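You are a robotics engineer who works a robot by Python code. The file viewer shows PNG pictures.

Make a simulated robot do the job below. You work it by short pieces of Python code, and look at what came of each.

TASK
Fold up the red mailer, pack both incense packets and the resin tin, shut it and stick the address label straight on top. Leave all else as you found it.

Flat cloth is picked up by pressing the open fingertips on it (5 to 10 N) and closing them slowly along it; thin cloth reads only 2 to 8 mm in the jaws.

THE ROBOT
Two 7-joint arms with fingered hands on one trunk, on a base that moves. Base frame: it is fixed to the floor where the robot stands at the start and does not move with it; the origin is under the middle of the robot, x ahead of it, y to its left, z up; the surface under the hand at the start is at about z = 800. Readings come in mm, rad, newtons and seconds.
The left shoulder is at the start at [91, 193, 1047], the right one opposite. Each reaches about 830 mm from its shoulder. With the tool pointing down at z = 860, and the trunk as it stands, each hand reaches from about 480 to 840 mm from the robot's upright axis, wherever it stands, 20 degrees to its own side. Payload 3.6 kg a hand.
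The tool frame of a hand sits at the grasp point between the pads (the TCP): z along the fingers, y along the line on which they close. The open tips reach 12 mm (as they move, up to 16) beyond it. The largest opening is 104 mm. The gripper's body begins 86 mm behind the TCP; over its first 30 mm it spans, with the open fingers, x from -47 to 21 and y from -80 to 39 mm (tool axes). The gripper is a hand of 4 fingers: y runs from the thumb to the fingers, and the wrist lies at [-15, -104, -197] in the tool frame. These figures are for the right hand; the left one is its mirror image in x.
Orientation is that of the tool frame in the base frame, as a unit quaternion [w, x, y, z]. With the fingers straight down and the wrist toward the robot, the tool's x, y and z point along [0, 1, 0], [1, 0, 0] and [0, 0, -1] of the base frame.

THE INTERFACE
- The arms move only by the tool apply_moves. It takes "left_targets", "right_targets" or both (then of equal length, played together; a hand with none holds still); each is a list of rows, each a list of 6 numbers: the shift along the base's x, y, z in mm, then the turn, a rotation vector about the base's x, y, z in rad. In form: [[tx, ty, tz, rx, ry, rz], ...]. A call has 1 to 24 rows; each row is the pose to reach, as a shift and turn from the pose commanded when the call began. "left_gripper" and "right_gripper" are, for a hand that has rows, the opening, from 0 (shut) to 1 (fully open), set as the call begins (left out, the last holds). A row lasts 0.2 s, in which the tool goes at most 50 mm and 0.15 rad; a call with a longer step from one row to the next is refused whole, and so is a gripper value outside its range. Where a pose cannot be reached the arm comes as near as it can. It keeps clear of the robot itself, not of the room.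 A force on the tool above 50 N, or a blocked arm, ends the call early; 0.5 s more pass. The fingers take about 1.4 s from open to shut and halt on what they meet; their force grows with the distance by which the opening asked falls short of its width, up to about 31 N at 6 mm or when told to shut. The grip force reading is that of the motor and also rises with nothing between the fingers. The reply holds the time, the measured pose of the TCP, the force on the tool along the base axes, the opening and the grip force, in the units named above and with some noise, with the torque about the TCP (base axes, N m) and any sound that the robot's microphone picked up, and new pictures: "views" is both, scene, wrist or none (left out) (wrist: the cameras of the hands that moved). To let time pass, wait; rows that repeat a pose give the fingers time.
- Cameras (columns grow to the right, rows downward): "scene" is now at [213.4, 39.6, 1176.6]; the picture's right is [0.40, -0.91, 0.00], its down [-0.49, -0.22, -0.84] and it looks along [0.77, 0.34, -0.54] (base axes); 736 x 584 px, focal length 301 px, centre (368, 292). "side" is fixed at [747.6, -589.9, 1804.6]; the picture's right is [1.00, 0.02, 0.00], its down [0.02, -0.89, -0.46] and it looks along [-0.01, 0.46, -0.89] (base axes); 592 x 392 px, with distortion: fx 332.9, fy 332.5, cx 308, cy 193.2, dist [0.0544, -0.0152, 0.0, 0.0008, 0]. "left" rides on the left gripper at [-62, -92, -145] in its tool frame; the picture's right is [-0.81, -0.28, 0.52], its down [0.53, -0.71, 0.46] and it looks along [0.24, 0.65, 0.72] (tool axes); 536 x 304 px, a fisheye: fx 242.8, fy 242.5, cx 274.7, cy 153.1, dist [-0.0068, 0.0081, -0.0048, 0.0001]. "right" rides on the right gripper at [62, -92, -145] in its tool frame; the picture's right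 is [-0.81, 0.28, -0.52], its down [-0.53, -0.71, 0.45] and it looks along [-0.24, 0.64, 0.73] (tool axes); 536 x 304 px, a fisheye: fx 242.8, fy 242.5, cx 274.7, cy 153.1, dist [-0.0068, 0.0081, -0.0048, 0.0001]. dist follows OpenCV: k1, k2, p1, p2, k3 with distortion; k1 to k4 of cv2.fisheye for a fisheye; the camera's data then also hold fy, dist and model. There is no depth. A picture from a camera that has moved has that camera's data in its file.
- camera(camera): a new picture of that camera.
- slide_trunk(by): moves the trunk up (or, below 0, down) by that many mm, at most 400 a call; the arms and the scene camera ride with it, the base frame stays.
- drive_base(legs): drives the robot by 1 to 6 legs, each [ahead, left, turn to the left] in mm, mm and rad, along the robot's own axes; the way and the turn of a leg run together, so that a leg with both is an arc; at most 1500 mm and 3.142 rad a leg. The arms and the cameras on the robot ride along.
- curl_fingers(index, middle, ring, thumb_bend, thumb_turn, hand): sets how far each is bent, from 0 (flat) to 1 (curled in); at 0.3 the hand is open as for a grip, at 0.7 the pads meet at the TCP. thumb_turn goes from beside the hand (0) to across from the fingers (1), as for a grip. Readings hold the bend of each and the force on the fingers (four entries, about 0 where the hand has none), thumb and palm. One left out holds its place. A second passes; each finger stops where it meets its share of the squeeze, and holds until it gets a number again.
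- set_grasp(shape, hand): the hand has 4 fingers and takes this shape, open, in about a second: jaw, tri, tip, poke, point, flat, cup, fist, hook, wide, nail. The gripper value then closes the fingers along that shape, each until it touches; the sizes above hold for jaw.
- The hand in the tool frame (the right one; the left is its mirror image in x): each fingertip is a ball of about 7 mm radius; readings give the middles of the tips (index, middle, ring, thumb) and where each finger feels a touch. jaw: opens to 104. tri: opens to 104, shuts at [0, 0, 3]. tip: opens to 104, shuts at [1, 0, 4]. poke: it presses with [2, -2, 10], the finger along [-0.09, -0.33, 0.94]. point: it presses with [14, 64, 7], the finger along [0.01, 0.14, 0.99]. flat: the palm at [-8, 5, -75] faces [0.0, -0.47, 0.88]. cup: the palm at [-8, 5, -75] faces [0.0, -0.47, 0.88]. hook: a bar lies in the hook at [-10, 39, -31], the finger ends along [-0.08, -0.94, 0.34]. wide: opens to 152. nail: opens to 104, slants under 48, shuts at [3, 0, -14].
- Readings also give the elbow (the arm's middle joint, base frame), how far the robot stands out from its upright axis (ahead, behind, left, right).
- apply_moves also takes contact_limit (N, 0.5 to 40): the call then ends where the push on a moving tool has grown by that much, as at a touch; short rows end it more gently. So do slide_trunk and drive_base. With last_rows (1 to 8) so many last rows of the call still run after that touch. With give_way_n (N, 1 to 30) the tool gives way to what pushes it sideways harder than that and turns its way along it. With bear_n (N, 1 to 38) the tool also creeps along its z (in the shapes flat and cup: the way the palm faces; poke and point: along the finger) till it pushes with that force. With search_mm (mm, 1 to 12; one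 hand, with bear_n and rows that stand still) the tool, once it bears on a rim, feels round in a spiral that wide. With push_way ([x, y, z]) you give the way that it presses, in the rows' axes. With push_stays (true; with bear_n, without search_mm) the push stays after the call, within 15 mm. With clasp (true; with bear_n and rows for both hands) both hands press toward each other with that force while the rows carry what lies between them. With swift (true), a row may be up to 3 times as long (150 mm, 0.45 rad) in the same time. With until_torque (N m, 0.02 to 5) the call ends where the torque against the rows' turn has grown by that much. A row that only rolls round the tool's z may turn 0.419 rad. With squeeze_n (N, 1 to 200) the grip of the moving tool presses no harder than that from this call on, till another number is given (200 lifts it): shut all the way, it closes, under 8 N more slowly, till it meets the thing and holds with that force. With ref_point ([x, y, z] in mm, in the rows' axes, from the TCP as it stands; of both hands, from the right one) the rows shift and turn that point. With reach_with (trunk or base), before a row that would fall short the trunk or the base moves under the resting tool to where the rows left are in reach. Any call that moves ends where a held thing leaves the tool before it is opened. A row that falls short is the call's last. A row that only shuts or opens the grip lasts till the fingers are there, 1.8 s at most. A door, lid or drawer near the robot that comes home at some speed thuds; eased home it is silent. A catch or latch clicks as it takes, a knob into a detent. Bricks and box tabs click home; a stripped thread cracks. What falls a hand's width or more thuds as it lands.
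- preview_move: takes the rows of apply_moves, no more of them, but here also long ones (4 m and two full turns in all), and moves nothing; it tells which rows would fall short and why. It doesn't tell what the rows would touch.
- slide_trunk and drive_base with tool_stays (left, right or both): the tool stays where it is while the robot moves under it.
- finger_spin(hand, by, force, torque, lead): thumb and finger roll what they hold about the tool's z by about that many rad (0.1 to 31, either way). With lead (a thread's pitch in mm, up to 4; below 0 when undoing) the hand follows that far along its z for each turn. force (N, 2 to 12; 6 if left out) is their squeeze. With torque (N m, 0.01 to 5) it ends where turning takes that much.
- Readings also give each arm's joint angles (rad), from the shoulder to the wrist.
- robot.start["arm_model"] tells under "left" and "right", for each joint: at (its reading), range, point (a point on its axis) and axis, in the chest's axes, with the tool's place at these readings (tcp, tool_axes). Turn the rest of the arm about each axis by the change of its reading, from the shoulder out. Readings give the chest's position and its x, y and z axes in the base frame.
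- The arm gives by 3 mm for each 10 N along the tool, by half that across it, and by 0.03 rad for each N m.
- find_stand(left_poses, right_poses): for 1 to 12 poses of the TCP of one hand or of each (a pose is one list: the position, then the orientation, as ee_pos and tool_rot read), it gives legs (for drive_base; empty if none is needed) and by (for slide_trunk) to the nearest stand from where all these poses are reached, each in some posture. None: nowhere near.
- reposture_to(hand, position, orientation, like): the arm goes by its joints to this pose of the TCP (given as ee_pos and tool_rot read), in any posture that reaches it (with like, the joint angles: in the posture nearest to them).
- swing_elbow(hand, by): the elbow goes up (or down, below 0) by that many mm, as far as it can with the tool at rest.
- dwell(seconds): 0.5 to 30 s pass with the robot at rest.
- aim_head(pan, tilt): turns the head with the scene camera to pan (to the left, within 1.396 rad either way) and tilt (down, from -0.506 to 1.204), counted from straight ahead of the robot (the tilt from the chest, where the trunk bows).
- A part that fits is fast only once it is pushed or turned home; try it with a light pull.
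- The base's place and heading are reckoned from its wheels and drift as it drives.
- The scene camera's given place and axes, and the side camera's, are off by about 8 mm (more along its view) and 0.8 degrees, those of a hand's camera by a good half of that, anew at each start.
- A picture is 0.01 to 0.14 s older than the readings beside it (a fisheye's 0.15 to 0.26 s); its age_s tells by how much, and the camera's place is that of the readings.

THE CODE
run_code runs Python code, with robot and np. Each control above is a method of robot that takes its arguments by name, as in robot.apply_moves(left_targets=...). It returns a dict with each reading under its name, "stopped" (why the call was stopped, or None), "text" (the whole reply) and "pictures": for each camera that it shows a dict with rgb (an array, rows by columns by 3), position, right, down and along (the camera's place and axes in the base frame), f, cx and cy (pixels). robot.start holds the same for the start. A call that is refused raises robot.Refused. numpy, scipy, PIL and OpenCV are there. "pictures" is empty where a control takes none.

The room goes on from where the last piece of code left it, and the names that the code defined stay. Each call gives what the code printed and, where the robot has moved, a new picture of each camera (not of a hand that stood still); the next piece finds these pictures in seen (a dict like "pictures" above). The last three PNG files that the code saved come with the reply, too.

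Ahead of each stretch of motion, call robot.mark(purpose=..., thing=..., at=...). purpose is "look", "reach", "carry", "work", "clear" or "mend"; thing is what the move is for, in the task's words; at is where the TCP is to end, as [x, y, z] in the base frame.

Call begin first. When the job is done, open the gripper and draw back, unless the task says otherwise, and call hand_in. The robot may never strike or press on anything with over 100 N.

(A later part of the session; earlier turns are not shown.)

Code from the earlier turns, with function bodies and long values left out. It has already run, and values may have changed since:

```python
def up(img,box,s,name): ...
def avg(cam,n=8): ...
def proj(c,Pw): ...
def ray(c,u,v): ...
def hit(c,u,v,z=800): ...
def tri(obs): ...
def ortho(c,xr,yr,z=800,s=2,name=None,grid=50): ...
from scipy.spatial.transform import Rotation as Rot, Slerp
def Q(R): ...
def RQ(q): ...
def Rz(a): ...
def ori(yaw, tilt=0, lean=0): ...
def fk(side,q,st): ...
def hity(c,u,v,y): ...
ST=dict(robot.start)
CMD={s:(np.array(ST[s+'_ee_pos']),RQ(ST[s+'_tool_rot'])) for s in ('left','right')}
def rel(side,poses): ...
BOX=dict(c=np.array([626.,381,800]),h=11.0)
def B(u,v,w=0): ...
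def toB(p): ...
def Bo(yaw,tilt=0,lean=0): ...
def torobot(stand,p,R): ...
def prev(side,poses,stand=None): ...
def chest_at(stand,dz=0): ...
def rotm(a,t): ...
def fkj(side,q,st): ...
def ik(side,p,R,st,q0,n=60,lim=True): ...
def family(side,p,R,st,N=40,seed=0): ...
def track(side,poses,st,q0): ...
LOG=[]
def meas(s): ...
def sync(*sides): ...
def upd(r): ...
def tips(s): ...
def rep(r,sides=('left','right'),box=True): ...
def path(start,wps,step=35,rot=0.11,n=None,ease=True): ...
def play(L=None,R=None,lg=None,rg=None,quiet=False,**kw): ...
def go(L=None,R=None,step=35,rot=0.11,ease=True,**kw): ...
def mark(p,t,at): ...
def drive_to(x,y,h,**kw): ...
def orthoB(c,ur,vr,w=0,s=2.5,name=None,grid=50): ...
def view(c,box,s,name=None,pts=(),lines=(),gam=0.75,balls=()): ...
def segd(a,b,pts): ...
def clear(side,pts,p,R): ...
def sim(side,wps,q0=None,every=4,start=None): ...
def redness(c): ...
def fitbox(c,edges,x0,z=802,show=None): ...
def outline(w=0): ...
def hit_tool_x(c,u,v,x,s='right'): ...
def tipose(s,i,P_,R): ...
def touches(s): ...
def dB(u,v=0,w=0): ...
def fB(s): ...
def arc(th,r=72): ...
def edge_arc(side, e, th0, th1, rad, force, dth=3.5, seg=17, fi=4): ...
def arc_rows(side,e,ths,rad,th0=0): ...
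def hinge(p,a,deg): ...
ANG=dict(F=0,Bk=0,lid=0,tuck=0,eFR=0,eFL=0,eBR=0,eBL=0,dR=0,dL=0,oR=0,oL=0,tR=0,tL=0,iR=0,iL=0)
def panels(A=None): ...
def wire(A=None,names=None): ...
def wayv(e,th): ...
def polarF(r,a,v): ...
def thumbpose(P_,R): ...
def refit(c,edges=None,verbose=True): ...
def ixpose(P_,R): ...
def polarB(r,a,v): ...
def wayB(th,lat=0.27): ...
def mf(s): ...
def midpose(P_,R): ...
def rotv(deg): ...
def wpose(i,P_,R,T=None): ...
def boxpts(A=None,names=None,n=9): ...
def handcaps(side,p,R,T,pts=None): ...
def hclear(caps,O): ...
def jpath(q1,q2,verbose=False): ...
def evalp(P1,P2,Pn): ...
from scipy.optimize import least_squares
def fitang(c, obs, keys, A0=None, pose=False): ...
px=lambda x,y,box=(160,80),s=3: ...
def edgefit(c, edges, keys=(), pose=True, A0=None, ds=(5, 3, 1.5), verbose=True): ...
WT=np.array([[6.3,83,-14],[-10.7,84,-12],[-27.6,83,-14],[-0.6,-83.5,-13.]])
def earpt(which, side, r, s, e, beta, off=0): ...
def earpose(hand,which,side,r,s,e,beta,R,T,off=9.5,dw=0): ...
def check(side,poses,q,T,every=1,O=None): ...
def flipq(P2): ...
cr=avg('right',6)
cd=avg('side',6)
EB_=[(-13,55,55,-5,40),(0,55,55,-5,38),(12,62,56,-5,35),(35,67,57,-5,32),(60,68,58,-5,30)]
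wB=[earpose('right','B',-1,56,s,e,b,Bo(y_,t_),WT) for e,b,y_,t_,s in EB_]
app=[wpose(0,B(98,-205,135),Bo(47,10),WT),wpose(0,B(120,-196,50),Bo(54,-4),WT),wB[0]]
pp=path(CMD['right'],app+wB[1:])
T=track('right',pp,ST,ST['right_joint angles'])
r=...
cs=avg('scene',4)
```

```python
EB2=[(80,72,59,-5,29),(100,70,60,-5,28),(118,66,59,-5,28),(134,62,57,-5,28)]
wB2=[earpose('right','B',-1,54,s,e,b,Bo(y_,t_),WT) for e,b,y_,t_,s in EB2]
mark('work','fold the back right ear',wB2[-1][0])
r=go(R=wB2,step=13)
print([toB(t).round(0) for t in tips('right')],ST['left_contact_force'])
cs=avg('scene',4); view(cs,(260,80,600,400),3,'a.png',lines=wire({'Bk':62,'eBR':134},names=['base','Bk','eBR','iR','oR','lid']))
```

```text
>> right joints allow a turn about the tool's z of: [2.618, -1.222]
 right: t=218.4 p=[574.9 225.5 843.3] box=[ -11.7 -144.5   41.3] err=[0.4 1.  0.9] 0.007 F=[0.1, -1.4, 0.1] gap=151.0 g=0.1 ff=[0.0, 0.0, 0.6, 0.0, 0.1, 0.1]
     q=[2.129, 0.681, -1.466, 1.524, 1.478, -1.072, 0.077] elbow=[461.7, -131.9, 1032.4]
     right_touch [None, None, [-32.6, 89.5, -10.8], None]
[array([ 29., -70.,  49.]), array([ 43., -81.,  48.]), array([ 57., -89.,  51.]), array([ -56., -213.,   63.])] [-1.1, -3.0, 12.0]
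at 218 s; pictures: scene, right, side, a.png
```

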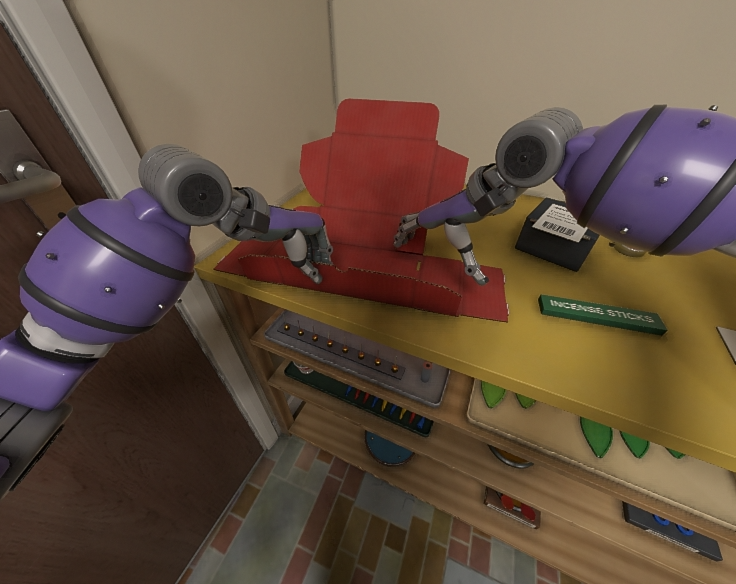

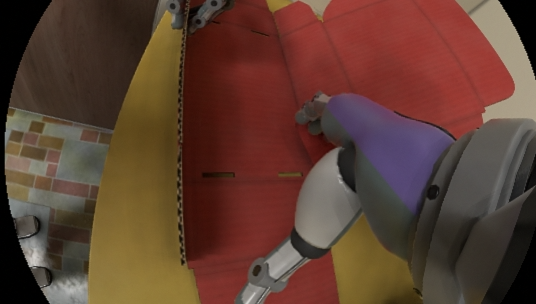

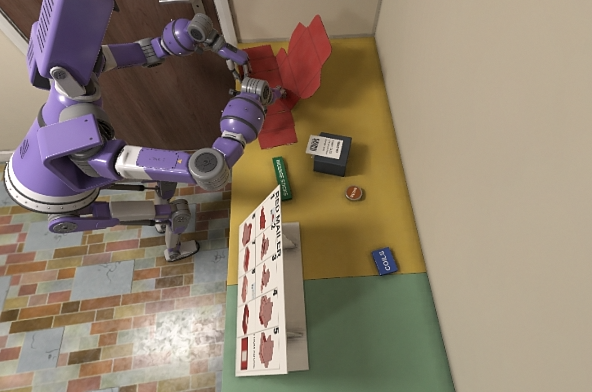

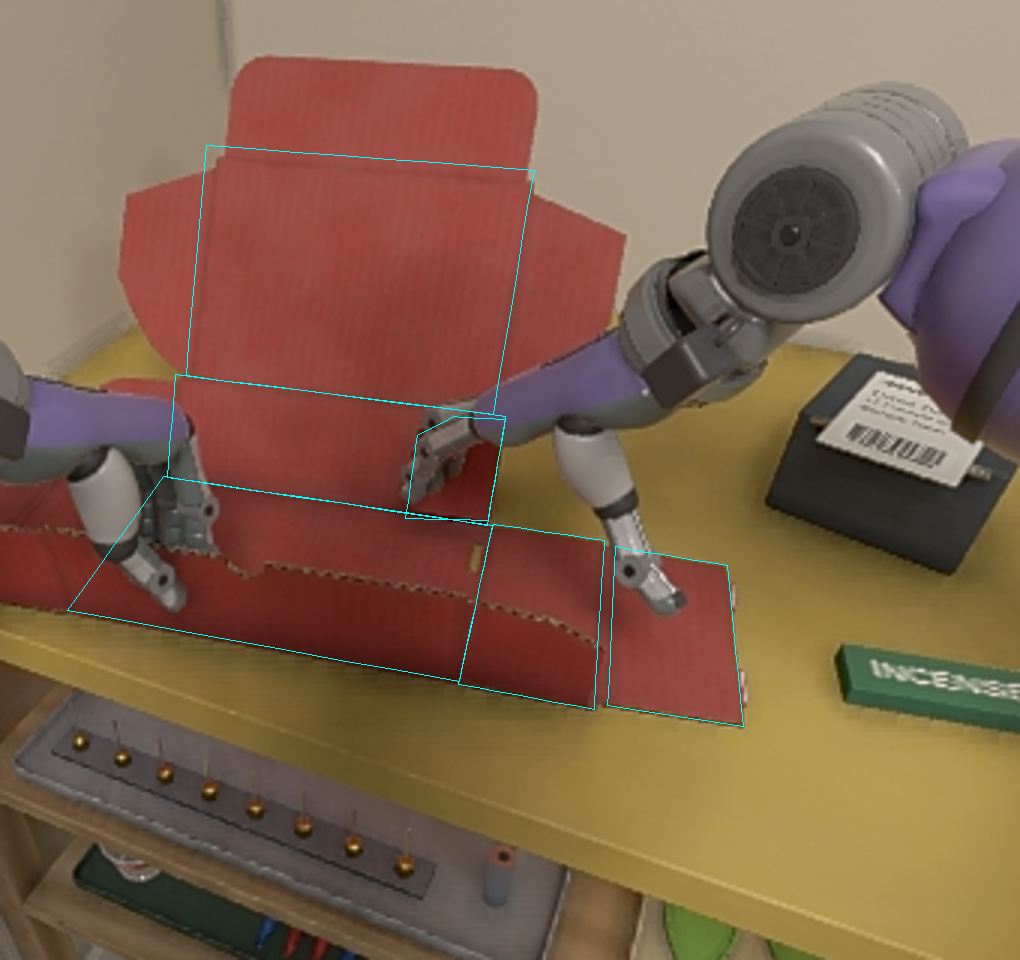

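```python
EF_=[(-13,82,-5,34,54),(0,82,-5,33,54),(15,84,-5,32,54),(40,87,-5,31,54),(65,90,-5,30,54),(90,95,-5,30,52),(112,100,-5,30,50),(134,102,-5,30,50)]
wF=[earpose('right','F',-1,r_,s,e,81,Bo(y_,t_),WT) for e,y_,t_,s,r_ in EF_]
ret=[wpose(0,B(2,-125,46),Bo(60,-5),WT),wpose(0,B(-35,-185,42),Bo(68,-5),WT),wpose(2,B(-62,-203,38),Bo(76,-5),WT),wpose(2,B(-102,-198,35),Bo(81,-5),WT),wF[0]]
ANG.update(Bk=56,eBR=77)
pp=path(CMD['right'],ret,step=25)
q=check('right',pp,ST['right_joint angles'],WT,every=2,O=boxpts(names=['eFR','F']))
q=check('right',wF,q,WT,O=boxpts(names=['eBR']))
```

```text
0 True [ -18. -159.   40.] tips [[22.0, -85.0, 47.0], [50.0, -103.0, 47.0], [-61.0, -229.0, 61.0]] el [ 460. -148. 1031.] {'card': 90} blk 153 stk 101 O 39
2 True [ -31. -192.   40.] tips [[6.0, -116.0, 46.0], [36.0, -133.0, 46.0], [-72.0, -263.0, 60.0]] el [ 453. -181. 1030.] {'card': 88} blk 138 stk 77 O 55
4 True [ -48. -238.   37.] tips [[-17.0, -160.0, 44.0], [13.0, -175.0, 44.0], [-83.0, -313.0, 58.0]] el [ 438. -224. 1028.] {'card': 81} blk 125 stk 58 O 51
6 True [ -76. -273.   34.] tips [[-55.0, -192.0, 41.0], [-23.0, -203.0, 41.0], [-102.0, -351.0, 54.0]] el [ 420. -259. 1027.] {'card': 69} blk 139 stk 70 O 18
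8 True [-129. -278.   30.] tips [[-118.0, -194.0, 37.0], [-85.0, -201.0, 37.0], [-144.0, -358.0, 50.0]] el [ 403. -286. 1028.] {'card': 80} blk 183 stk 108 O 8
10 True [-144. -264.   26.] tips [[-138.0, -180.0, 33.0], [-105.0, -185.0, 33.0], [-156.0, -345.0, 46.0]] el [ 406. -282. 1026.] {'card': 89} blk 196 stk 118 O 14
11 True [-140. -244.   24.] tips [[-135.0, -160.0, 30.0], [-101.0, -164.0, 30.0], [-151.0, -325.0, 44.0]] el [ 417. -265. 1023.] {'card': 96} blk 197 stk 113 O 8
0 True [-140. -244.   24.] tips [[-135.0, -160.0, 30.0], [-101.0, -164.0, 30.0], [-151.0, -325.0, 44.0]] el [ 417. -265. 1023.] {'card': 96} blk 197 stk 113 O 117
1 True [-129. -247.   24.] tips [[-123.0, -163.0, 31.0], [-90.0, -168.0, 31.0], [-139.0, -329.0, 45.0]] el [ 418. -262. 1023.] {'card': 91} blk 187 stk 102 O 107
2 True [-111. -249.   26.] tips [[-109.0, -165.0, 32.0], [-75.0, -169.0, 32.0], [-119.0, -331.0, 46.0]] el [ 424. -253. 1023.] {'card': 85} blk 171 stk 83 O 93
3 True [ -85. -244.   28.] tips [[-86.0, -160.0, 35.0], [-53.0, -162.0, 35.0], [-88.0, -326.0, 48.0]] el [ 435. -231. 1022.] {'card': 77} blk 152 stk 56 O 70
4 True [ -61. -230.   30.] tips [[-68.0, -146.0, 37.0], [-34.0, -146.0, 37.0], [-61.0, -312.0, 50.0]] el [ 446. -203. 1021.] {'card': 76} blk 139 stk 37 O 46
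5 True [ -36. -209.   32.] tips [[-50.0, -126.0, 39.0], [-16.0, -123.0, 39.0], [-29.0, -291.0, 52.0]] el [ 456. -165. 1020.] {'card': 84} blk 125 stk 40 O 26
6 True [ -16. -188.   31.] tips [[-37.0, -107.0, 38.0], [-3.0, -101.0, 38.0], [-1.0, -269.0, 52.0]] el [ 462. -124. 1020.] {'card': 93} blk 110 stk 58 O 22
7 True [ -15. -168.   30.] tips [[-38.0, -87.0, 36.0], [-5.0, -80.0, 36.0], [3.0, -248.0, 50.0]] el [ 463. -104. 1020.] {'card': 103} blk 112 stk 75 O 26
at 218 s; pictures: none, as the robot has not moved
```

```python
ret=[wpose(0,B(2,-125,46),Bo(60,-5),WT),wpose(0,B(-35,-187,42),Bo(68,-5),WT),wpose(2,B(-62,-208,38),Bo(76,-5),WT),wpose(2,B(-103,-201,35),Bo(81,-5),WT),wF[0]]
mark('reach','front right ear of the red mailer',wF[0][0])
r=go(R=ret,step=25)
cs0=avg('scene',3)
if not r['stopped']:
    mark('work','fold the front right ear',wF[-1][0])
    r=go(R=wF[1:],step=13)
print([toB(t).round(0) for t in tips('right')],ST['left_contact_force'])
cs=avg('scene',4); view(cs0,(260,150,600,400),3,'a.png',lines=wire(names=['base','Bk','eBR','iR','oR','F','eFR'])); view(cs,(260,150,600,400),3,'b.png',lines=wire({'eFR':134},names=['base','Bk','eBR','iR','oR','F','eFR']))
```

```text
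>> right joints allow a turn about the tool's z of: [2.793, -2.967]
 right: t=221.4 p=[476.8  96.7 825.3] box=[-139.3 -244.2   23.3] err=[ 1.2 -0.1 -0.2] 0.002 F=[-0.9, 0.7, -0.1] gap=151.0 g=0.1 ff=[0.0, 0.0, 0.0, 0.0, 0.0, 0.0]
     q=[2.023, 1.119, -1.429, 2.012, 1.693, -1.068, -0.363] elbow=[419.7, -263.6, 1022.4]
  >> right joints allow a turn about the tool's z of: [3.665, -0.698]
 right: t=224.8 p=[578.5 203.  830.6] box=[ -14.  -167.1   28.6] err=[ 0.7  0.6 -1.2] 0.003 F=[-0.2, 0.4, 0.2] gap=152.0 g=0.1 ff=[0.6, 0.0, 0.0, 0.0, 0.0, 0.1]
     q=[2.065, 0.576, -1.37, 1.155, 1.897, -1.346, -1.026] elbow=[463.3, -100.9, 1020.4]
     right_touch [[8.5, 87.9, -9.4], None, None, None]
[array([-37., -88.,  36.]), array([-20., -82.,  35.]), array([ -4., -78.,  39.]), array([   3., -247.,   51.])] [-1.7, -3.1, 11.6]
at 225 s; pictures: scene, right, side, a.png, b.png
```

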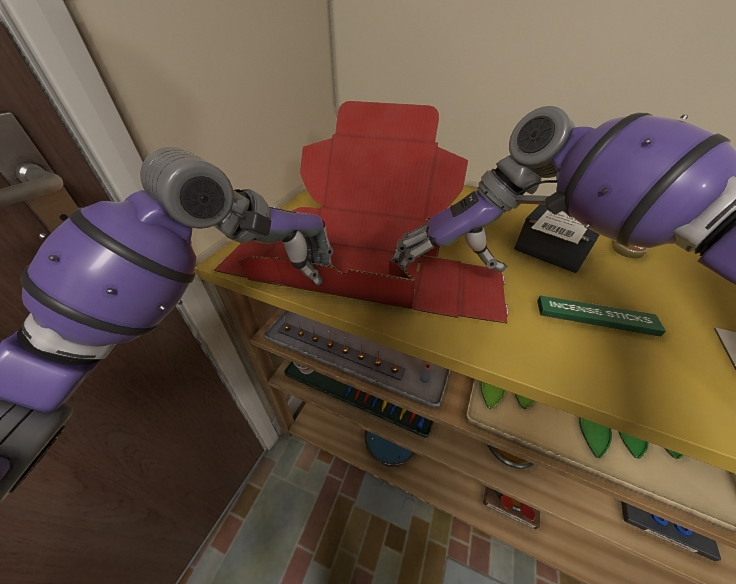

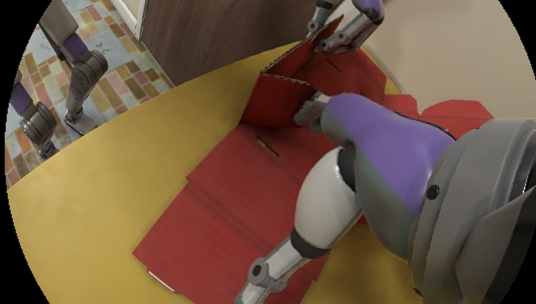

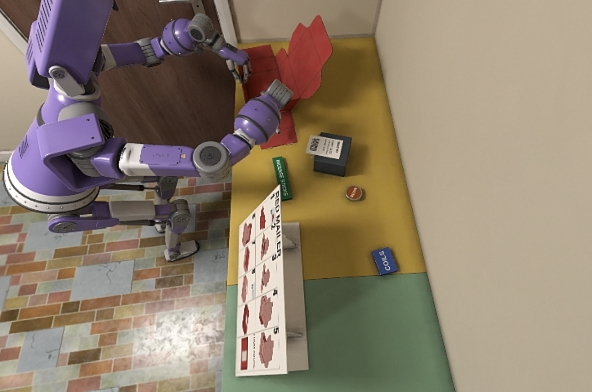

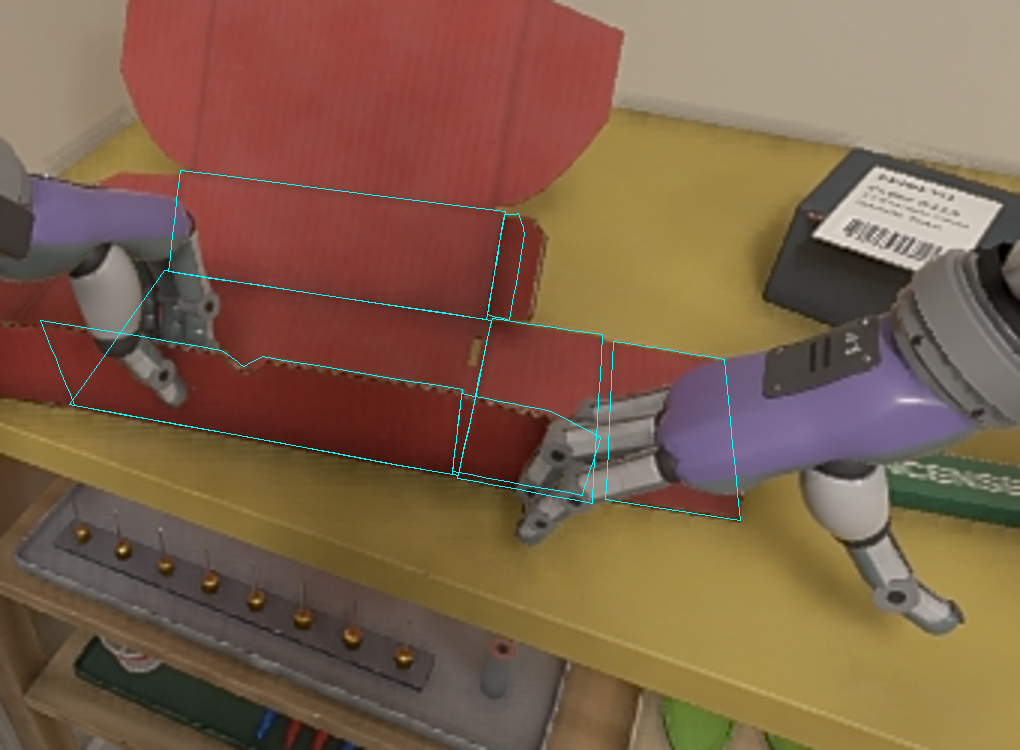

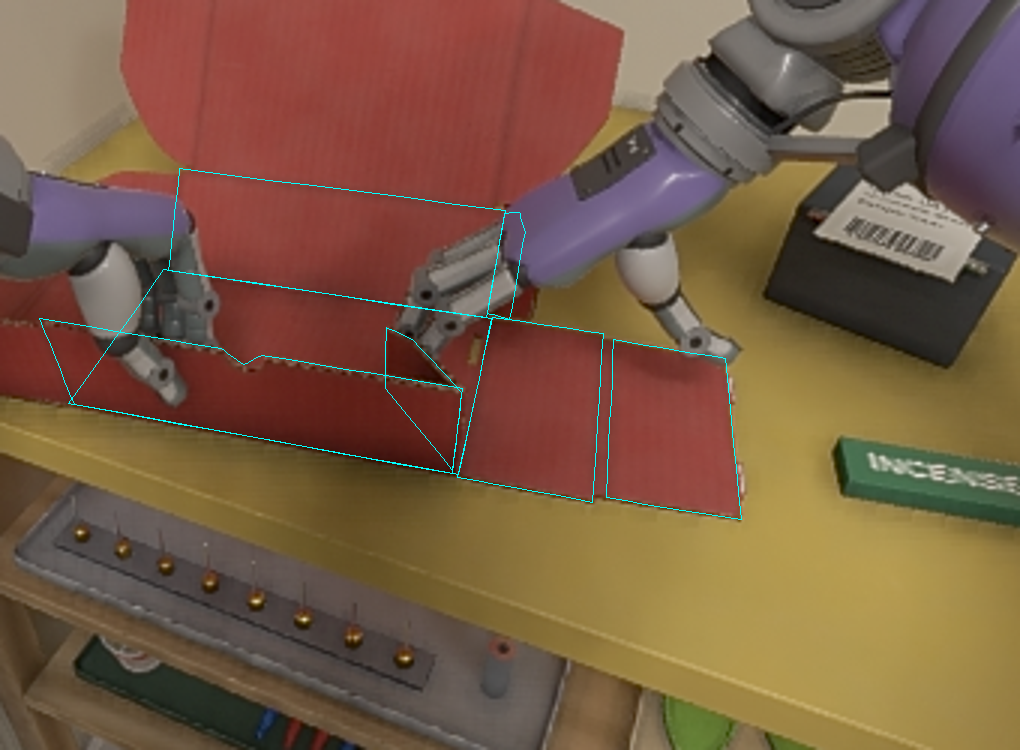

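```python
wF2=[earpose('right','F',-1,52,30,e,81,Bo(y_,-5),WT) for e,y_ in [(146,102),(158,102)]]
mark('work','fold the front right ear',wF2[-1][0])
r=go(R=wF2,step=5,contact_limit=2.5)
print([toB(t).round(0) for t in tips('right')],ST['left_contact_force'])
cs=avg('scene',4); view(cs,(260,150,600,400),3,'b.png',lines=wire({'eFR':150},names=['base','iR','oR','F','eFR']))
```

```text
>> right joints allow a turn about the tool's z of: [3.665, -0.873]
 right: t=226.5 p=[561.9 216.4 829.1] box=[ -26.6 -150.    27.1] err=[ 1.5  0.7 -0.3] 0.004 F=[0.6, 0.1, 0.1] gap=151.9 g=0.1 ff=[0.7, 0.0, 0.0, 0.0, 0.0, 0.0]
     q=[2.079, 0.574, -1.407, 1.225, 1.902, -1.299, -0.962] elbow=[463.8, -101.0, 1017.6]
     right_touch [[9.9, 90.0, -10.2], None, None, None]
[array([-50., -68.,  35.]), array([-32., -65.,  33.]), array([-17., -61.,  37.]), array([ -10., -230.,   49.])] [-0.9, -3.0, 10.9]
at 227 s; pictures: scene, right, side, b.png
```

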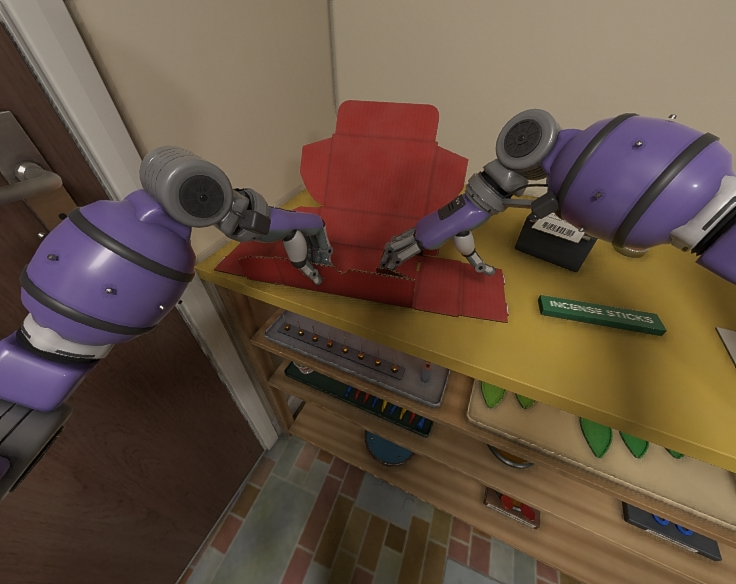

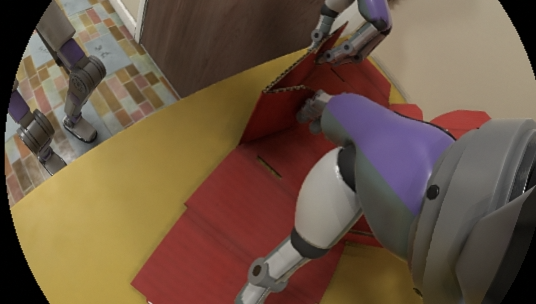

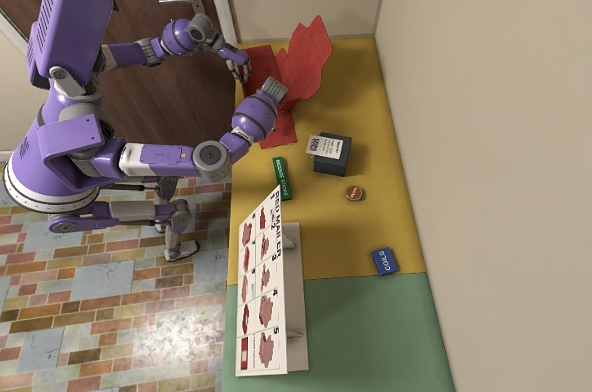

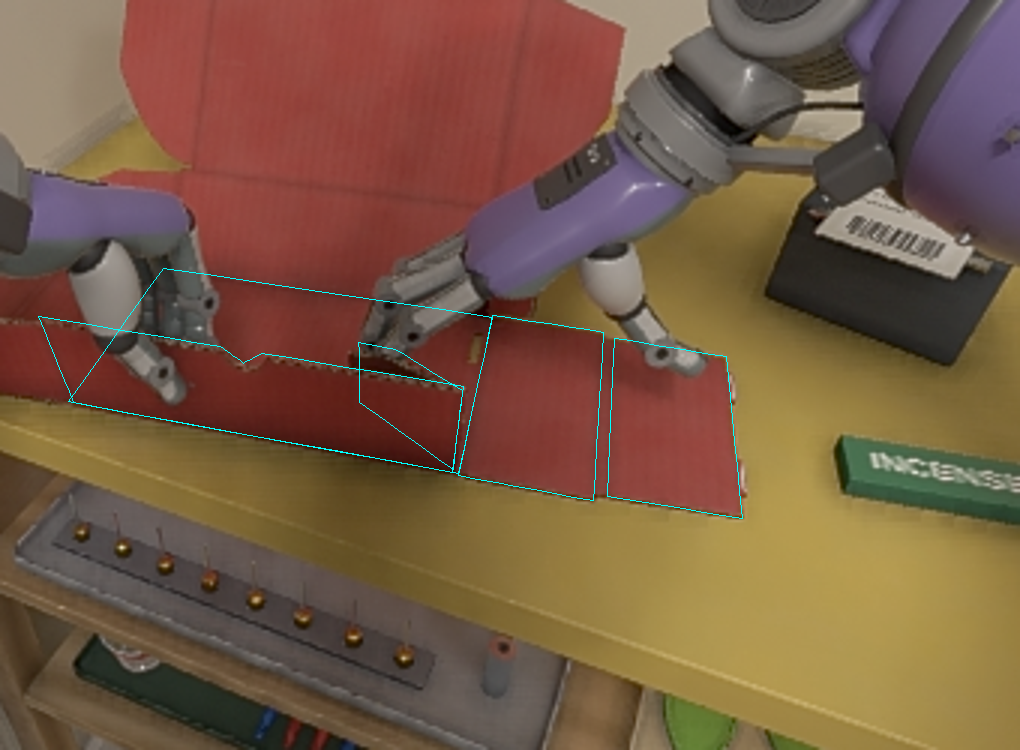

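```python
import re,json
seen_=set()
for t in LOG:
    for s in('left','right'):
        m=re.search(s+r'_fingertips[^\[]*(\[\[.*?\]\])',t); b=re.search(s+r'_bend[^\[]*(\[.*?\])',t); g=re.search(s+r'_finger_gap\D*([\d.\-]+)',t); sh=re.search(s+r'_shape\W*(\w+)',t)
        if m and b:
            k=(s,tuple(np.round(json.loads(b.group(1)),1)))
            if k not in seen_: seen_.add(k); print(s,sh.group(1) if sh else '',b.group(1),g.group(1) if g else '',m.group(1))
```

```text
left jaw [0.5, 0.5, 0.5, 0.51, 1.0] 51.0 [[-6.2, 32.7, 4.3], [10.4, 33.5, 3.8], [27.1, 34.4, 0.3], [-0.7, -32.8, 2.9]]
right jaw [0.3, 0.3, 0.3, 0.3, 0.97] 103.4 [[6.2, 58.9, 2.9], [-10.0, 59.2, 4.2], [-28.2, 59.8, 0.8], [-0.2, -59.2, 2.1]]
left jaw [0.3, 0.3, 0.3, 0.3, 0.97] 101.9 [[-5.7, 58.8, 3.2], [11.5, 59.5, 4.3], [27.5, 59.3, 1.5], [0.1, -60.3, 0.4]]
right nail [0.3, 0.92, 0.93, 0.3, 0.97] 103.3 [[-0.1, 57.4, 2.6], [-8.8, -3.1, -46.2], [-25.4, -6.4, -50.8], [-0.2, -59.2, 2.1]]
right nail [0.67, 0.93, 0.95, 0.47, 1.0] 36.4 [[2.6, 24.9, -13.9], [-8.4, -3.8, -46.8], [-24.7, -6.4, -54.8], [1.0, -25.7, -15.6]]
right nail [0.67, 0.93, 0.95, 0.45, 1.0] 37.5 [[2.0, 25.0, -13.9], [-8.4, -3.8, -46.8], [-24.7, -6.4, -54.8], [1.9, -26.9, -14.9]]
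left jaw [0.3, 0.3, 0.3, 0.35, 0.97] 95.4 [[-5.8, 57.6, 2.7], [10.6, 58.8, 3.0], [27.5, 59.3, 1.5], [-0.6, -59.3, 1.4]]
right fingers [0.89, 0.93, 0.95, 0.46, 1.0] 14.7 [[5.0, -7.8, -38.1], [-8.4, -3.8, -46.8], [-24.7, -6.4, -54.8], [2.0, -26.2, -14.7]]
right fingers [0.93, 0.93, 0.95, 0.43, 1.0] 19.4 [[5.7, -14.3, -45.4], [-8.4, -3.8, -46.8], [-24.7, -6.4, -54.8], [2.7, -28.0, -14.1]]
right nail [0.78, 0.99, 1.0, 0.5, 1.0] 5.9 [[4.9, -0.7, -15.3], [-8.7, -2.5, -57.0], [-25.3, -5.7, -64.0], [2.4, -21.6, -15.6]]
right nail [0.62, 0.93, 0.95, 0.4, 1.0] 43.4 [[0.6, 29.2, -13.8], [-8.7, -3.8, -48.1], [-24.8, -6.9, -55.3], [1.5, -29.7, -15.5]]
right fingers [0.63, 0.42, 0.48, 0.41, 1.0] 43.3 [[1.2, 28.9, -13.4], [-10.9, 46.6, -4.9], [-29.7, 40.2, -10.5], [0.0, -28.7, -14.7]]
right fingers [0.63, 0.05, 0.09, 0.41, 1.0] 43.4 [[1.2, 28.9, -13.4], [-10.6, 100.0, -15.2], [-31.8, 89.1, -16.8], [0.9, -29.7, -14.1]]
right fingers [0.63, 0.0, 0.0, 0.41, 1.0] 43.3 [[1.2, 28.9, -13.4], [-10.5, 105.8, -19.2], [-31.9, 97.6, -23.5], [1.4, -28.9, -15.6]]
right fingers [0.54, 0.0, 0.0, 0.41, 1.0] 50.1 [[0.4, 35.8, -11.7], [-10.5, 105.8, -19.2], [-31.9, 97.6, -23.5], [0.9, -28.4, -15.0]]
right fingers [0.54, 0.35, 0.43, 0.41, 1.0] 50.5 [[0.4, 35.8, -11.7], [-12.6, 50.5, 9.2], [-29.9, 41.7, 3.0], [0.9, -28.4, -15.0]]
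right fingers [0.59, 0.66, 0.68, 0.41, 1.0] 46.0 [[2.3, 32.1, -14.3], [-9.5, 14.6, 2.0], [-26.4, 12.1, -1.5], [0.9, -28.4, -15.0]]
right fingers [0.49, 0.61, 0.62, 0.41, 1.0] 53.8 [[3.7, 37.6, -1.1], [-10.5, 18.9, 4.2], [-28.0, 18.1, 0.5], [0.9, -28.4, -15.0]]
right fingers [0.35, 0.58, 0.62, 0.41, 1.0] 70.6 [[2.6, 54.7, 0.8], [-11.3, 20.6, 4.0], [-28.0, 18.1, 0.5], [0.9, -28.4, -15.0]]
right fingers [0.7, 0.71, 0.68, 0.7, 1.0] 3.2 [[7.0, 8.8, 2.3], [-10.3, 6.5, 1.0], [-27.8, 10.2, -0.4], [-3.1, -6.1, 4.0]]
right wide [0.15, 0.17, 0.15, 0.0, 1.0] 149.2 [[6.3, 81.5, -13.8], [-10.7, 82.4, -12.0], [-27.6, 81.4, -14.1], [-0.6, -82.1, -12.9]]
right wide [0.14, 0.16, 0.13, 0.0, 1.0] 152.0 [[5.3, 82.1, -15.3], [-10.7, 84.0, -12.7], [-28.1, 83.3, -16.6], [-0.2, -83.1, -15.2]]
left jaw [0.71, 0.7, 0.7, 0.7, 1.0] 0.3 [[-5.7, 5.7, 2.7], [10.8, 6.0, 5.8], [27.9, 5.2, 0.2], [-0.4, -7.8, 2.7]]
right wide [0.15, 0.16, 0.13, 0.0, 1.0] 152.0 [[6.1, 80.8, -14.3], [-12.1, 83.5, -13.2], [-28.2, 83.6, -17.4], [-0.2, -83.1, -15.2]]
at 227 s; pictures: none, as the robot has not moved
```

```python
FT=np.array([[11,98,-22],[-10.5,105.8,-19.2],[-31.9,97.6,-23.5],[-0.2,-83.1,-15.2]])
WT=np.array([[5.8,82,-14.5],[-11,84,-12.7],[-28.1,83.4,-16.8],[-0.2,-83.1,-15.2]])
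pre=wpose(1,B(-90,-296,18),Bo(50,-5),WT)
ret=[wpose(0,B(-31,-98,37),Bo(98,-5),WT),wpose(0,B(-30,-150,42),Bo(88,-5),WT),wpose(0,B(-55,-225,42),Bo(68,-5),WT),pre]
q=check('right',path(CMD['right'],ret,step=30),ST['right_joint angles'],WT,every=2)
def wingpt(side,r,th,off=8,u=0):
    t=np.radians(th); return np.array([u,side*(117.5+r*np.cos(t)+off*np.sin(t)),r*np.sin(t)-off*np.cos(t)])
UP=[(12,124,-48,50,-4),(25,125,-42,55,-3),(45,126,-30,66,0),(65,128,-18,78,0),(88,128,-10,88,0)]
wU=[wpose(1,B(*wingpt(-1,r_,th,8,u)),Bo(y_,t_),FT) for th,r_,u,y_,t_ in UP]
print(); q=check('right',[wpose(1,B(-50,-240,9),Bo(50,-5),FT)]+wU,q,FT)
```

```text
0 True [ -17. -166.   29.] tips [[-36.0, -86.0, 36.0], [-3.0, -78.0, 38.0], [-2.0, -247.0, 51.0]] el [ 463. -109. 1021.] {'card': 101} blk 117 stk 77 
2 True [ -20. -207.   33.] tips [[-30.0, -124.0, 40.0], [4.0, -121.0, 42.0], [-16.0, -288.0, 55.0]] el [ 458. -153. 1023.] {'card': 87} blk 114 stk 44 
4 True [ -40. -260.   35.] tips [[-33.0, -177.0, 42.0], [1.0, -181.0, 44.0], [-53.0, -341.0, 57.0]] el [ 440. -219. 1027.] {'card': 68} blk 119 stk 36 
6 True [ -81. -305.   35.] tips [[-55.0, -226.0, 42.0], [-23.0, -237.0, 44.0], [-112.0, -380.0, 57.0]] el [ 404. -284. 1034.] {'card': 58} blk 129 stk 81 
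8 True [-120. -335.   26.] tips [[-80.0, -262.0, 33.0], [-51.0, -279.0, 35.0], [-163.0, -404.0, 48.0]] el [ 367. -327. 1037.] {'card': 78} blk 142 stk 44 
10 True [-153. -354.   13.] tips [[-104.0, -287.0, 20.0], [-77.0, -307.0, 22.0], [-205.0, -416.0, 35.0]] el [ 334. -354. 1041.] {'card': 105} blk 161 stk 40 

0 True [-127. -315.   -1.] tips [[-71.0, -232.0, 12.0], [-39.0, -260.0, 14.0], [-179.0, -378.0, 21.0]] el [ 373. -320. 1031.] {'card': 84} blk 149 stk 47 
1 True [-125. -316.    6.] tips [[-69.0, -232.0, 21.0], [-37.0, -260.0, 23.0], [-177.0, -378.0, 27.0]] el [ 371. -323. 1032.] {'card': 86} blk 148 stk 50 
2 True [-112. -316.   32.] tips [[-64.0, -228.0, 49.0], [-29.0, -253.0, 50.0], [-159.0, -383.0, 51.0]] el [ 375. -318. 1037.] {'card': 81} blk 141 stk 68 
3 True [ -83. -305.   64.] tips [[-53.0, -211.0, 86.0], [-14.0, -228.0, 88.0], [-116.0, -381.0, 79.0]] el [ 393. -298. 1040.] {'card': 65} blk 135 stk 96 
4 True [ -50. -280.   93.] tips [[-41.0, -182.0, 115.0], [1.0, -191.0, 117.0], [-67.0, -361.0, 109.0]] el [ 425. -251. 1046.] {'card': 59} blk 137 stk 90 
5 True [ -24. -235.  108.] tips [[-32.0, -137.0, 130.0], [11.0, -139.0, 132.0], [-27.0, -318.0, 124.0]] el [ 451. -190. 1051.] {'card': 82} blk 121 stk 98
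at 227 s; pictures: none, as the robot has not moved
```

```python
sync('left'); L0=CMD['left']; print(toB(L0[0]))
pr=path(CMD['right'],ret,step=26); n=len(pr); k=7
pl=[L0]*(n-k)+path(L0,[(L0[0]+dB(7,0,38),L0[1])],n=k)
mark('reach','right wing of the red mailer',pre[0])
r=play(L=pl,R=pr)
cs=avg('scene',4); view(cs,(200,80,600,400),2.8,'a.png',lines=wire({'eFR':88},names=['base','iR','oR','F','eFR']))
print([toB(t).round(0) for t in tips('right')])
```

```text
[-82.8   36.48  41.9 ]
  >> left joints allow a turn about the tool's z of: [1.745, -2.793]
  >> right joints allow a turn about the tool's z of: [2.443, -3.316]
 left: t=230.0 p=[467.3 385.9 872.7] box=[-75.2  38.   70.7] err=[ 0.2  1.6 -9.2] 0.012 F=[-0.5, 0.2, 0.5] gap=0.3 g=24.7 ff=[13.9, 8.3, 2.4, 0.1, 24.5, 0.0]
     q=[1.539, 0.541, -0.559, 1.759, 1.023, -1.47, 0.305] elbow=[111.5, 479.7, 895.6]
     left_touch [[-5.6, 0.9, 2.9], [9.6, -0.2, 3.7], [27.7, -2.8, -0.7], [2.9, -3.3, 3.1]]
 right: t=230.0 p=[493.5 -13.2 814.3] box=[-151.  -354.7   12.3] err=[ 2.1 -0.3 -0.4] 0.008 F=[0.2, 0.0, 0.2] gap=151.7 g=0.1 ff=[0.0, 0.0, 0.1, 0.1, 0.1, 0.0]
     q=[1.976, 1.522, -1.438, 2.22, 1.484, -0.946, 0.065] elbow=[334.8, -351.9, 1039.1]
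[array([-103., -287.,   19.]), array([ -89., -297.,   19.]), array([ -75., -308.,   23.]), array([-203., -417.,   34.])]
at 230 s; pictures: scene, right, left, side, a.png
```

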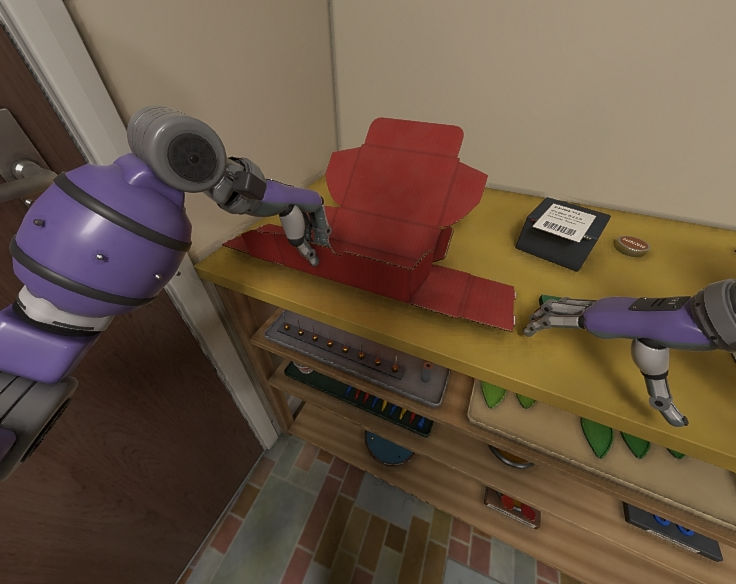

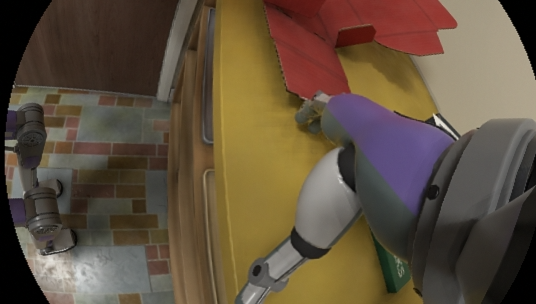

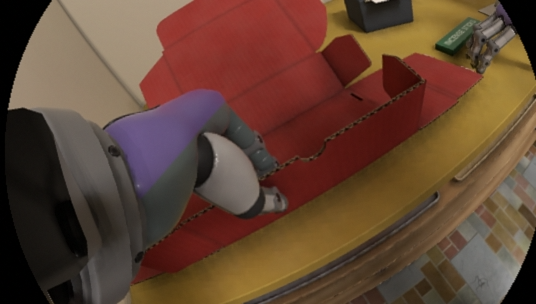

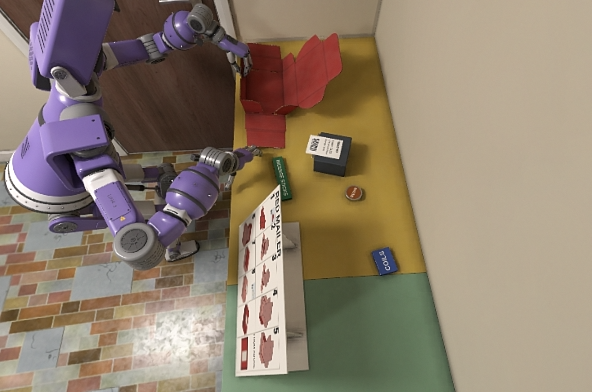

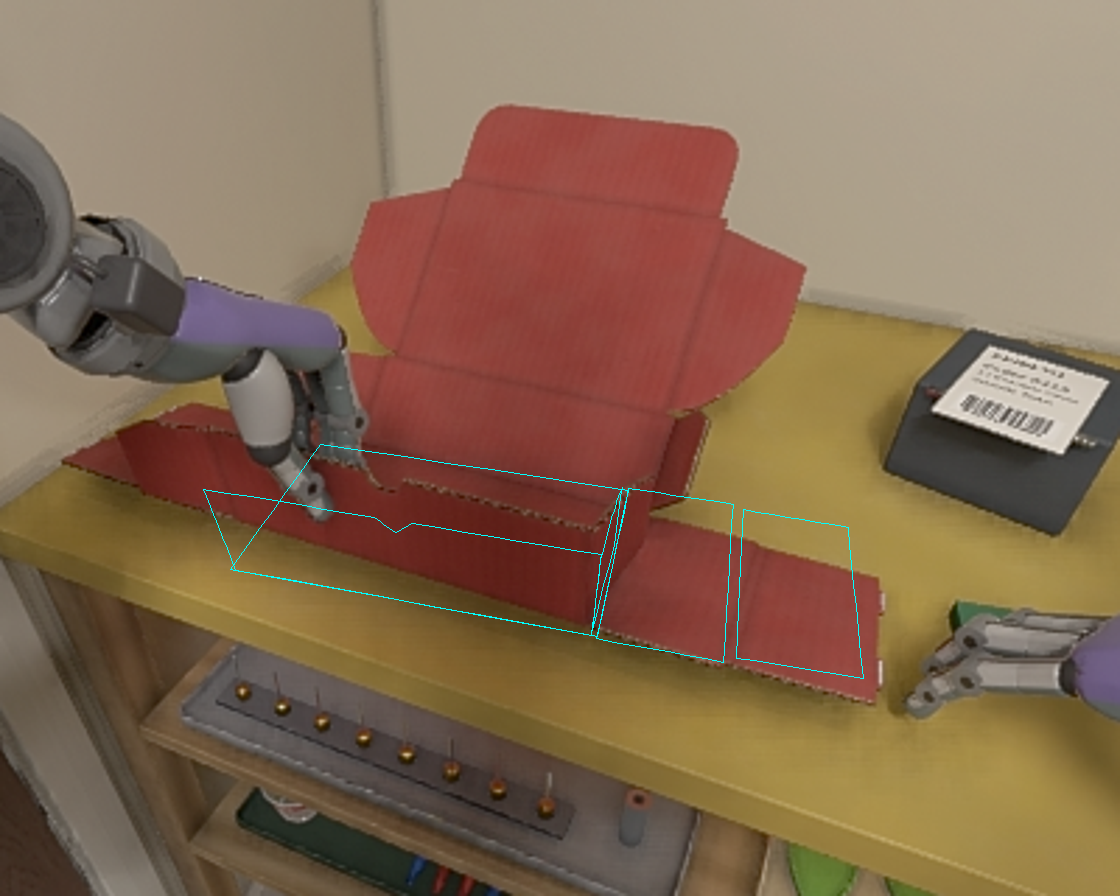

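```python
def fit6(obs,keys,A0=None,prior=None):
    A0={**ANG,**(A0 or {})}
    def T(x,P_): return np.asarray(P_)@(Rz(x[3])@Rot.from_euler('yx',[x[4],x[5]],degrees=True).as_matrix()).T+x[:3]
    def f(x):
        Pn=panels({**A0,**dict(zip(keys,x[6:]))})
        e=np.concatenate([proj(c,T(x,Pn[n][i])+(np.array([8,13,0]) if c['position'][2]>1700 else 0))-np.array(uv) for c,n,i,uv in obs])
        low=min(T(x,Pn[n])[:,2].min() for n in('base','iR','iL'))
        return np.r_[e,0.02*(x[6:]-[A0[k] for k in keys]),(low-801.5)*1.0]
    s=least_squares(f,np.r_[BOX['c']+[0,0,12],BOX['h'],8,0,[A0[k] for k in keys]])
    return s.x,s.fun[:2*len(obs)],(lambda P_:T(s.x,P_))
px=lambda x,y:(200+x/2.8-0.5,80+y/2.8-0.5)
obs=[(cs,'iR',1,px(873,702)),(cs,'iR',2,px(879,578)),(cs,'iL',1,px(62,461)),(cs,'F',1,px(597,527)),(cs,'lid',2,px(453,181)),(cs,'lid',1,px(727,220)),(cs,'dL',5,px(371,203)),(cs,'dR',5,px(806,268)),(cs,'base',0,px(597,628)),(cs,'eFR',3,px(658,477)),(cs,'eBR',3,px(709,420)),(cs,'eBR',4,px(692,497))]
x,res,T6=fit6(obs,['F','Bk','lid','eFR','eBR'],{'eFR':85,'eBR':65}); print(x,res)
A6=dict(zip(['F','Bk','lid','eFR','eBR'],x[6:])); Pn=panels(A6); print(T6(Pn['iR']),T6(Pn['iL']),T6(Pn['base']))
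W6=[T6(np.vstack([P_,P_[:1]])) for P_ in Pn.values()]
view(cs,(200,80,600,400),2.8,'a.png',lines=W6)
cr=avg('right',4); view(cr,(200,0,480,170),4,'b.png',lines=W6,balls=tips('right'))
```

```text
[551.22 358.31 814.57   5.86  10.26   0.22  74.74  53.49  -2.47  78.26  65.83] [ 1.38  0.43  0.54 -1.33 -0.43  0.39 -0.06  0.17  0.27 -0.62 -0.15 -0.41  0.38 -0.22 -0.19  1.13 -1.53 -1.22 -0.22  0.56  1.26 -0.45 -1.25  0.46]
[[500.85 155.06 826.64]
 [509.84  86.63 826.02]
 [646.88 100.78 801.1 ]
 [641.8  169.62 801.  ]] [[460.64 547.01 828.14]
 [455.56 615.85 828.05]
 [592.6  630.   803.13]
 [601.59 561.56 802.51]] [[489.8  233.85 827.48]
 [465.82 467.62 828.37]
 [612.64 482.78 801.67]
 [636.62 249.01 800.77]]
at 230 s; pictures: a.png, b.png
```

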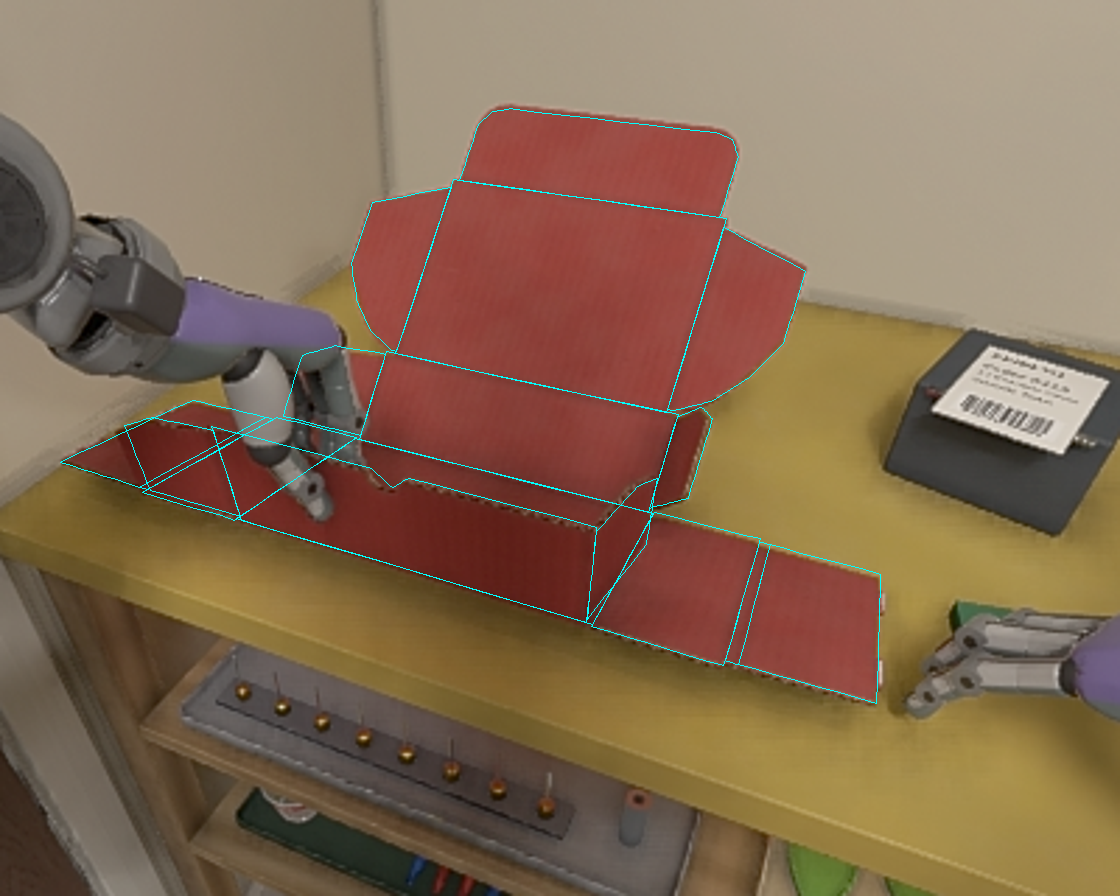

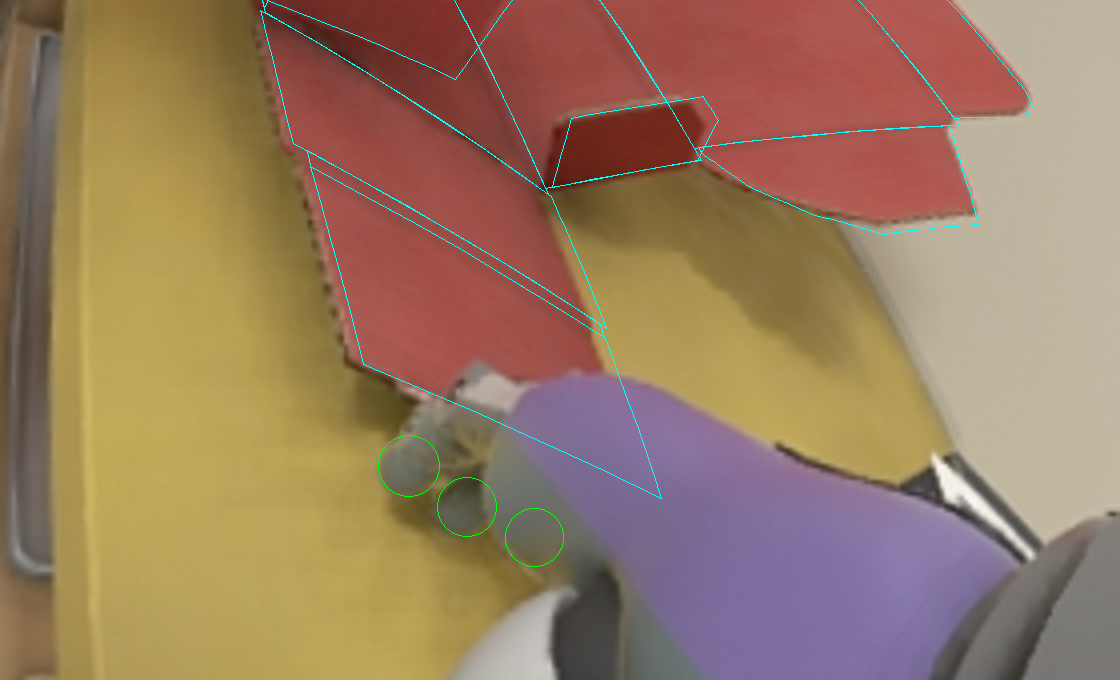

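```python
BOX['c']=np.array([551.5,358.3,802]); BOX['h']=5.9; ANG.update(eFR=78,eBR=65,Bk=55,F=76)
sync('left')
Rr=CMD['right'][1]
tg=wpose(1,B(-63,-293,10),Rr,WT)
mark('reach','right wing of the red mailer',tg[0])
r=go(L=[(CMD['left'][0]+dB(2,0,9),CMD['left'][1])],R=[tg],step=8)
r=upd(robot.curl_fingers(index=0,middle=0,ring=0,hand='right')); rep(r,['right']); print(ST['right_fingertips'],[toB(t).round(0) for t in tips('right')])
cs=avg('scene',4); view(cs,(400,220,620,380),5,'a.png')
cr=avg('right',4); view(cr,(200,0,480,170),4,'b.png',balls=tips('right'))
```

```text
>> left joints allow a turn about the tool's z of: [1.745, -2.793]
  >> right joints allow a turn about the tool's z of: [2.269, -3.316]
 left: t=230.9 p=[467.6 385.5 883.2] box=[-80.7  35.7  81.2] err=[-1.7 -0.6  1.5] 0.000 F=[-0.1, 0.2, 0.0] gap=0.3 g=25.1 ff=[13.2, 8.4, 2.3, 0.1, 24.2, 0.0]
     q=[1.564, 0.532, -0.559, 1.752, 1.028, -1.487, 0.312] elbow=[114.4, 480.1, 902.4]
     left_touch [[-6.0, 1.1, 2.6], [7.9, -1.3, 4.3], [26.9, -2.7, -0.9], [2.5, -2.3, 2.3]]
 right: t=230.9 p=[474.3 -11.6 807.8] box=[-114.8 -360.     5.8] err=[ 1.5 -0.   1.1] 0.008 F=[0.6, -0.1, 0.6] gap=151.7 g=0.0 ff=[0.1, 0.1, 0.0, 0.1, 0.0, 0.0]
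     q=[1.953, 1.548, -1.447, 2.292, 1.428, -0.925, 0.127] elbow=[327.7, -357.4, 1039.9]
 right: t=232.2 p=[474.3 -11.4 807.5] box=[-114.8 -359.8    5.5] err=[1.5 0.2 0.8] 0.008 F=[0.8, 0.1, 0.7] gap=164.8 g=0.1 ff=[0.0, 0.0, 0.0, 0.1, 0.0, 0.0]
     q=[1.953, 1.546, -1.447, 2.292, 1.428, -0.925, 0.126] elbow=[327.7, -357.4, 1039.9]
     right_mean force [-0.07, 0.06, -0.36]
[[12.1, 95.1, -24.0], [-11.3, 94.2, -10.9], [-32.9, 95.7, -22.2], [-0.2, -83.1, -15.2]] [array([ -75., -271.,   22.]), array([ -56., -285.,    9.]), array([ -36., -294.,   20.]), array([-157., -430.,   27.])]
at 232 s; pictures: scene, right, left, side, a.png, b.png
```

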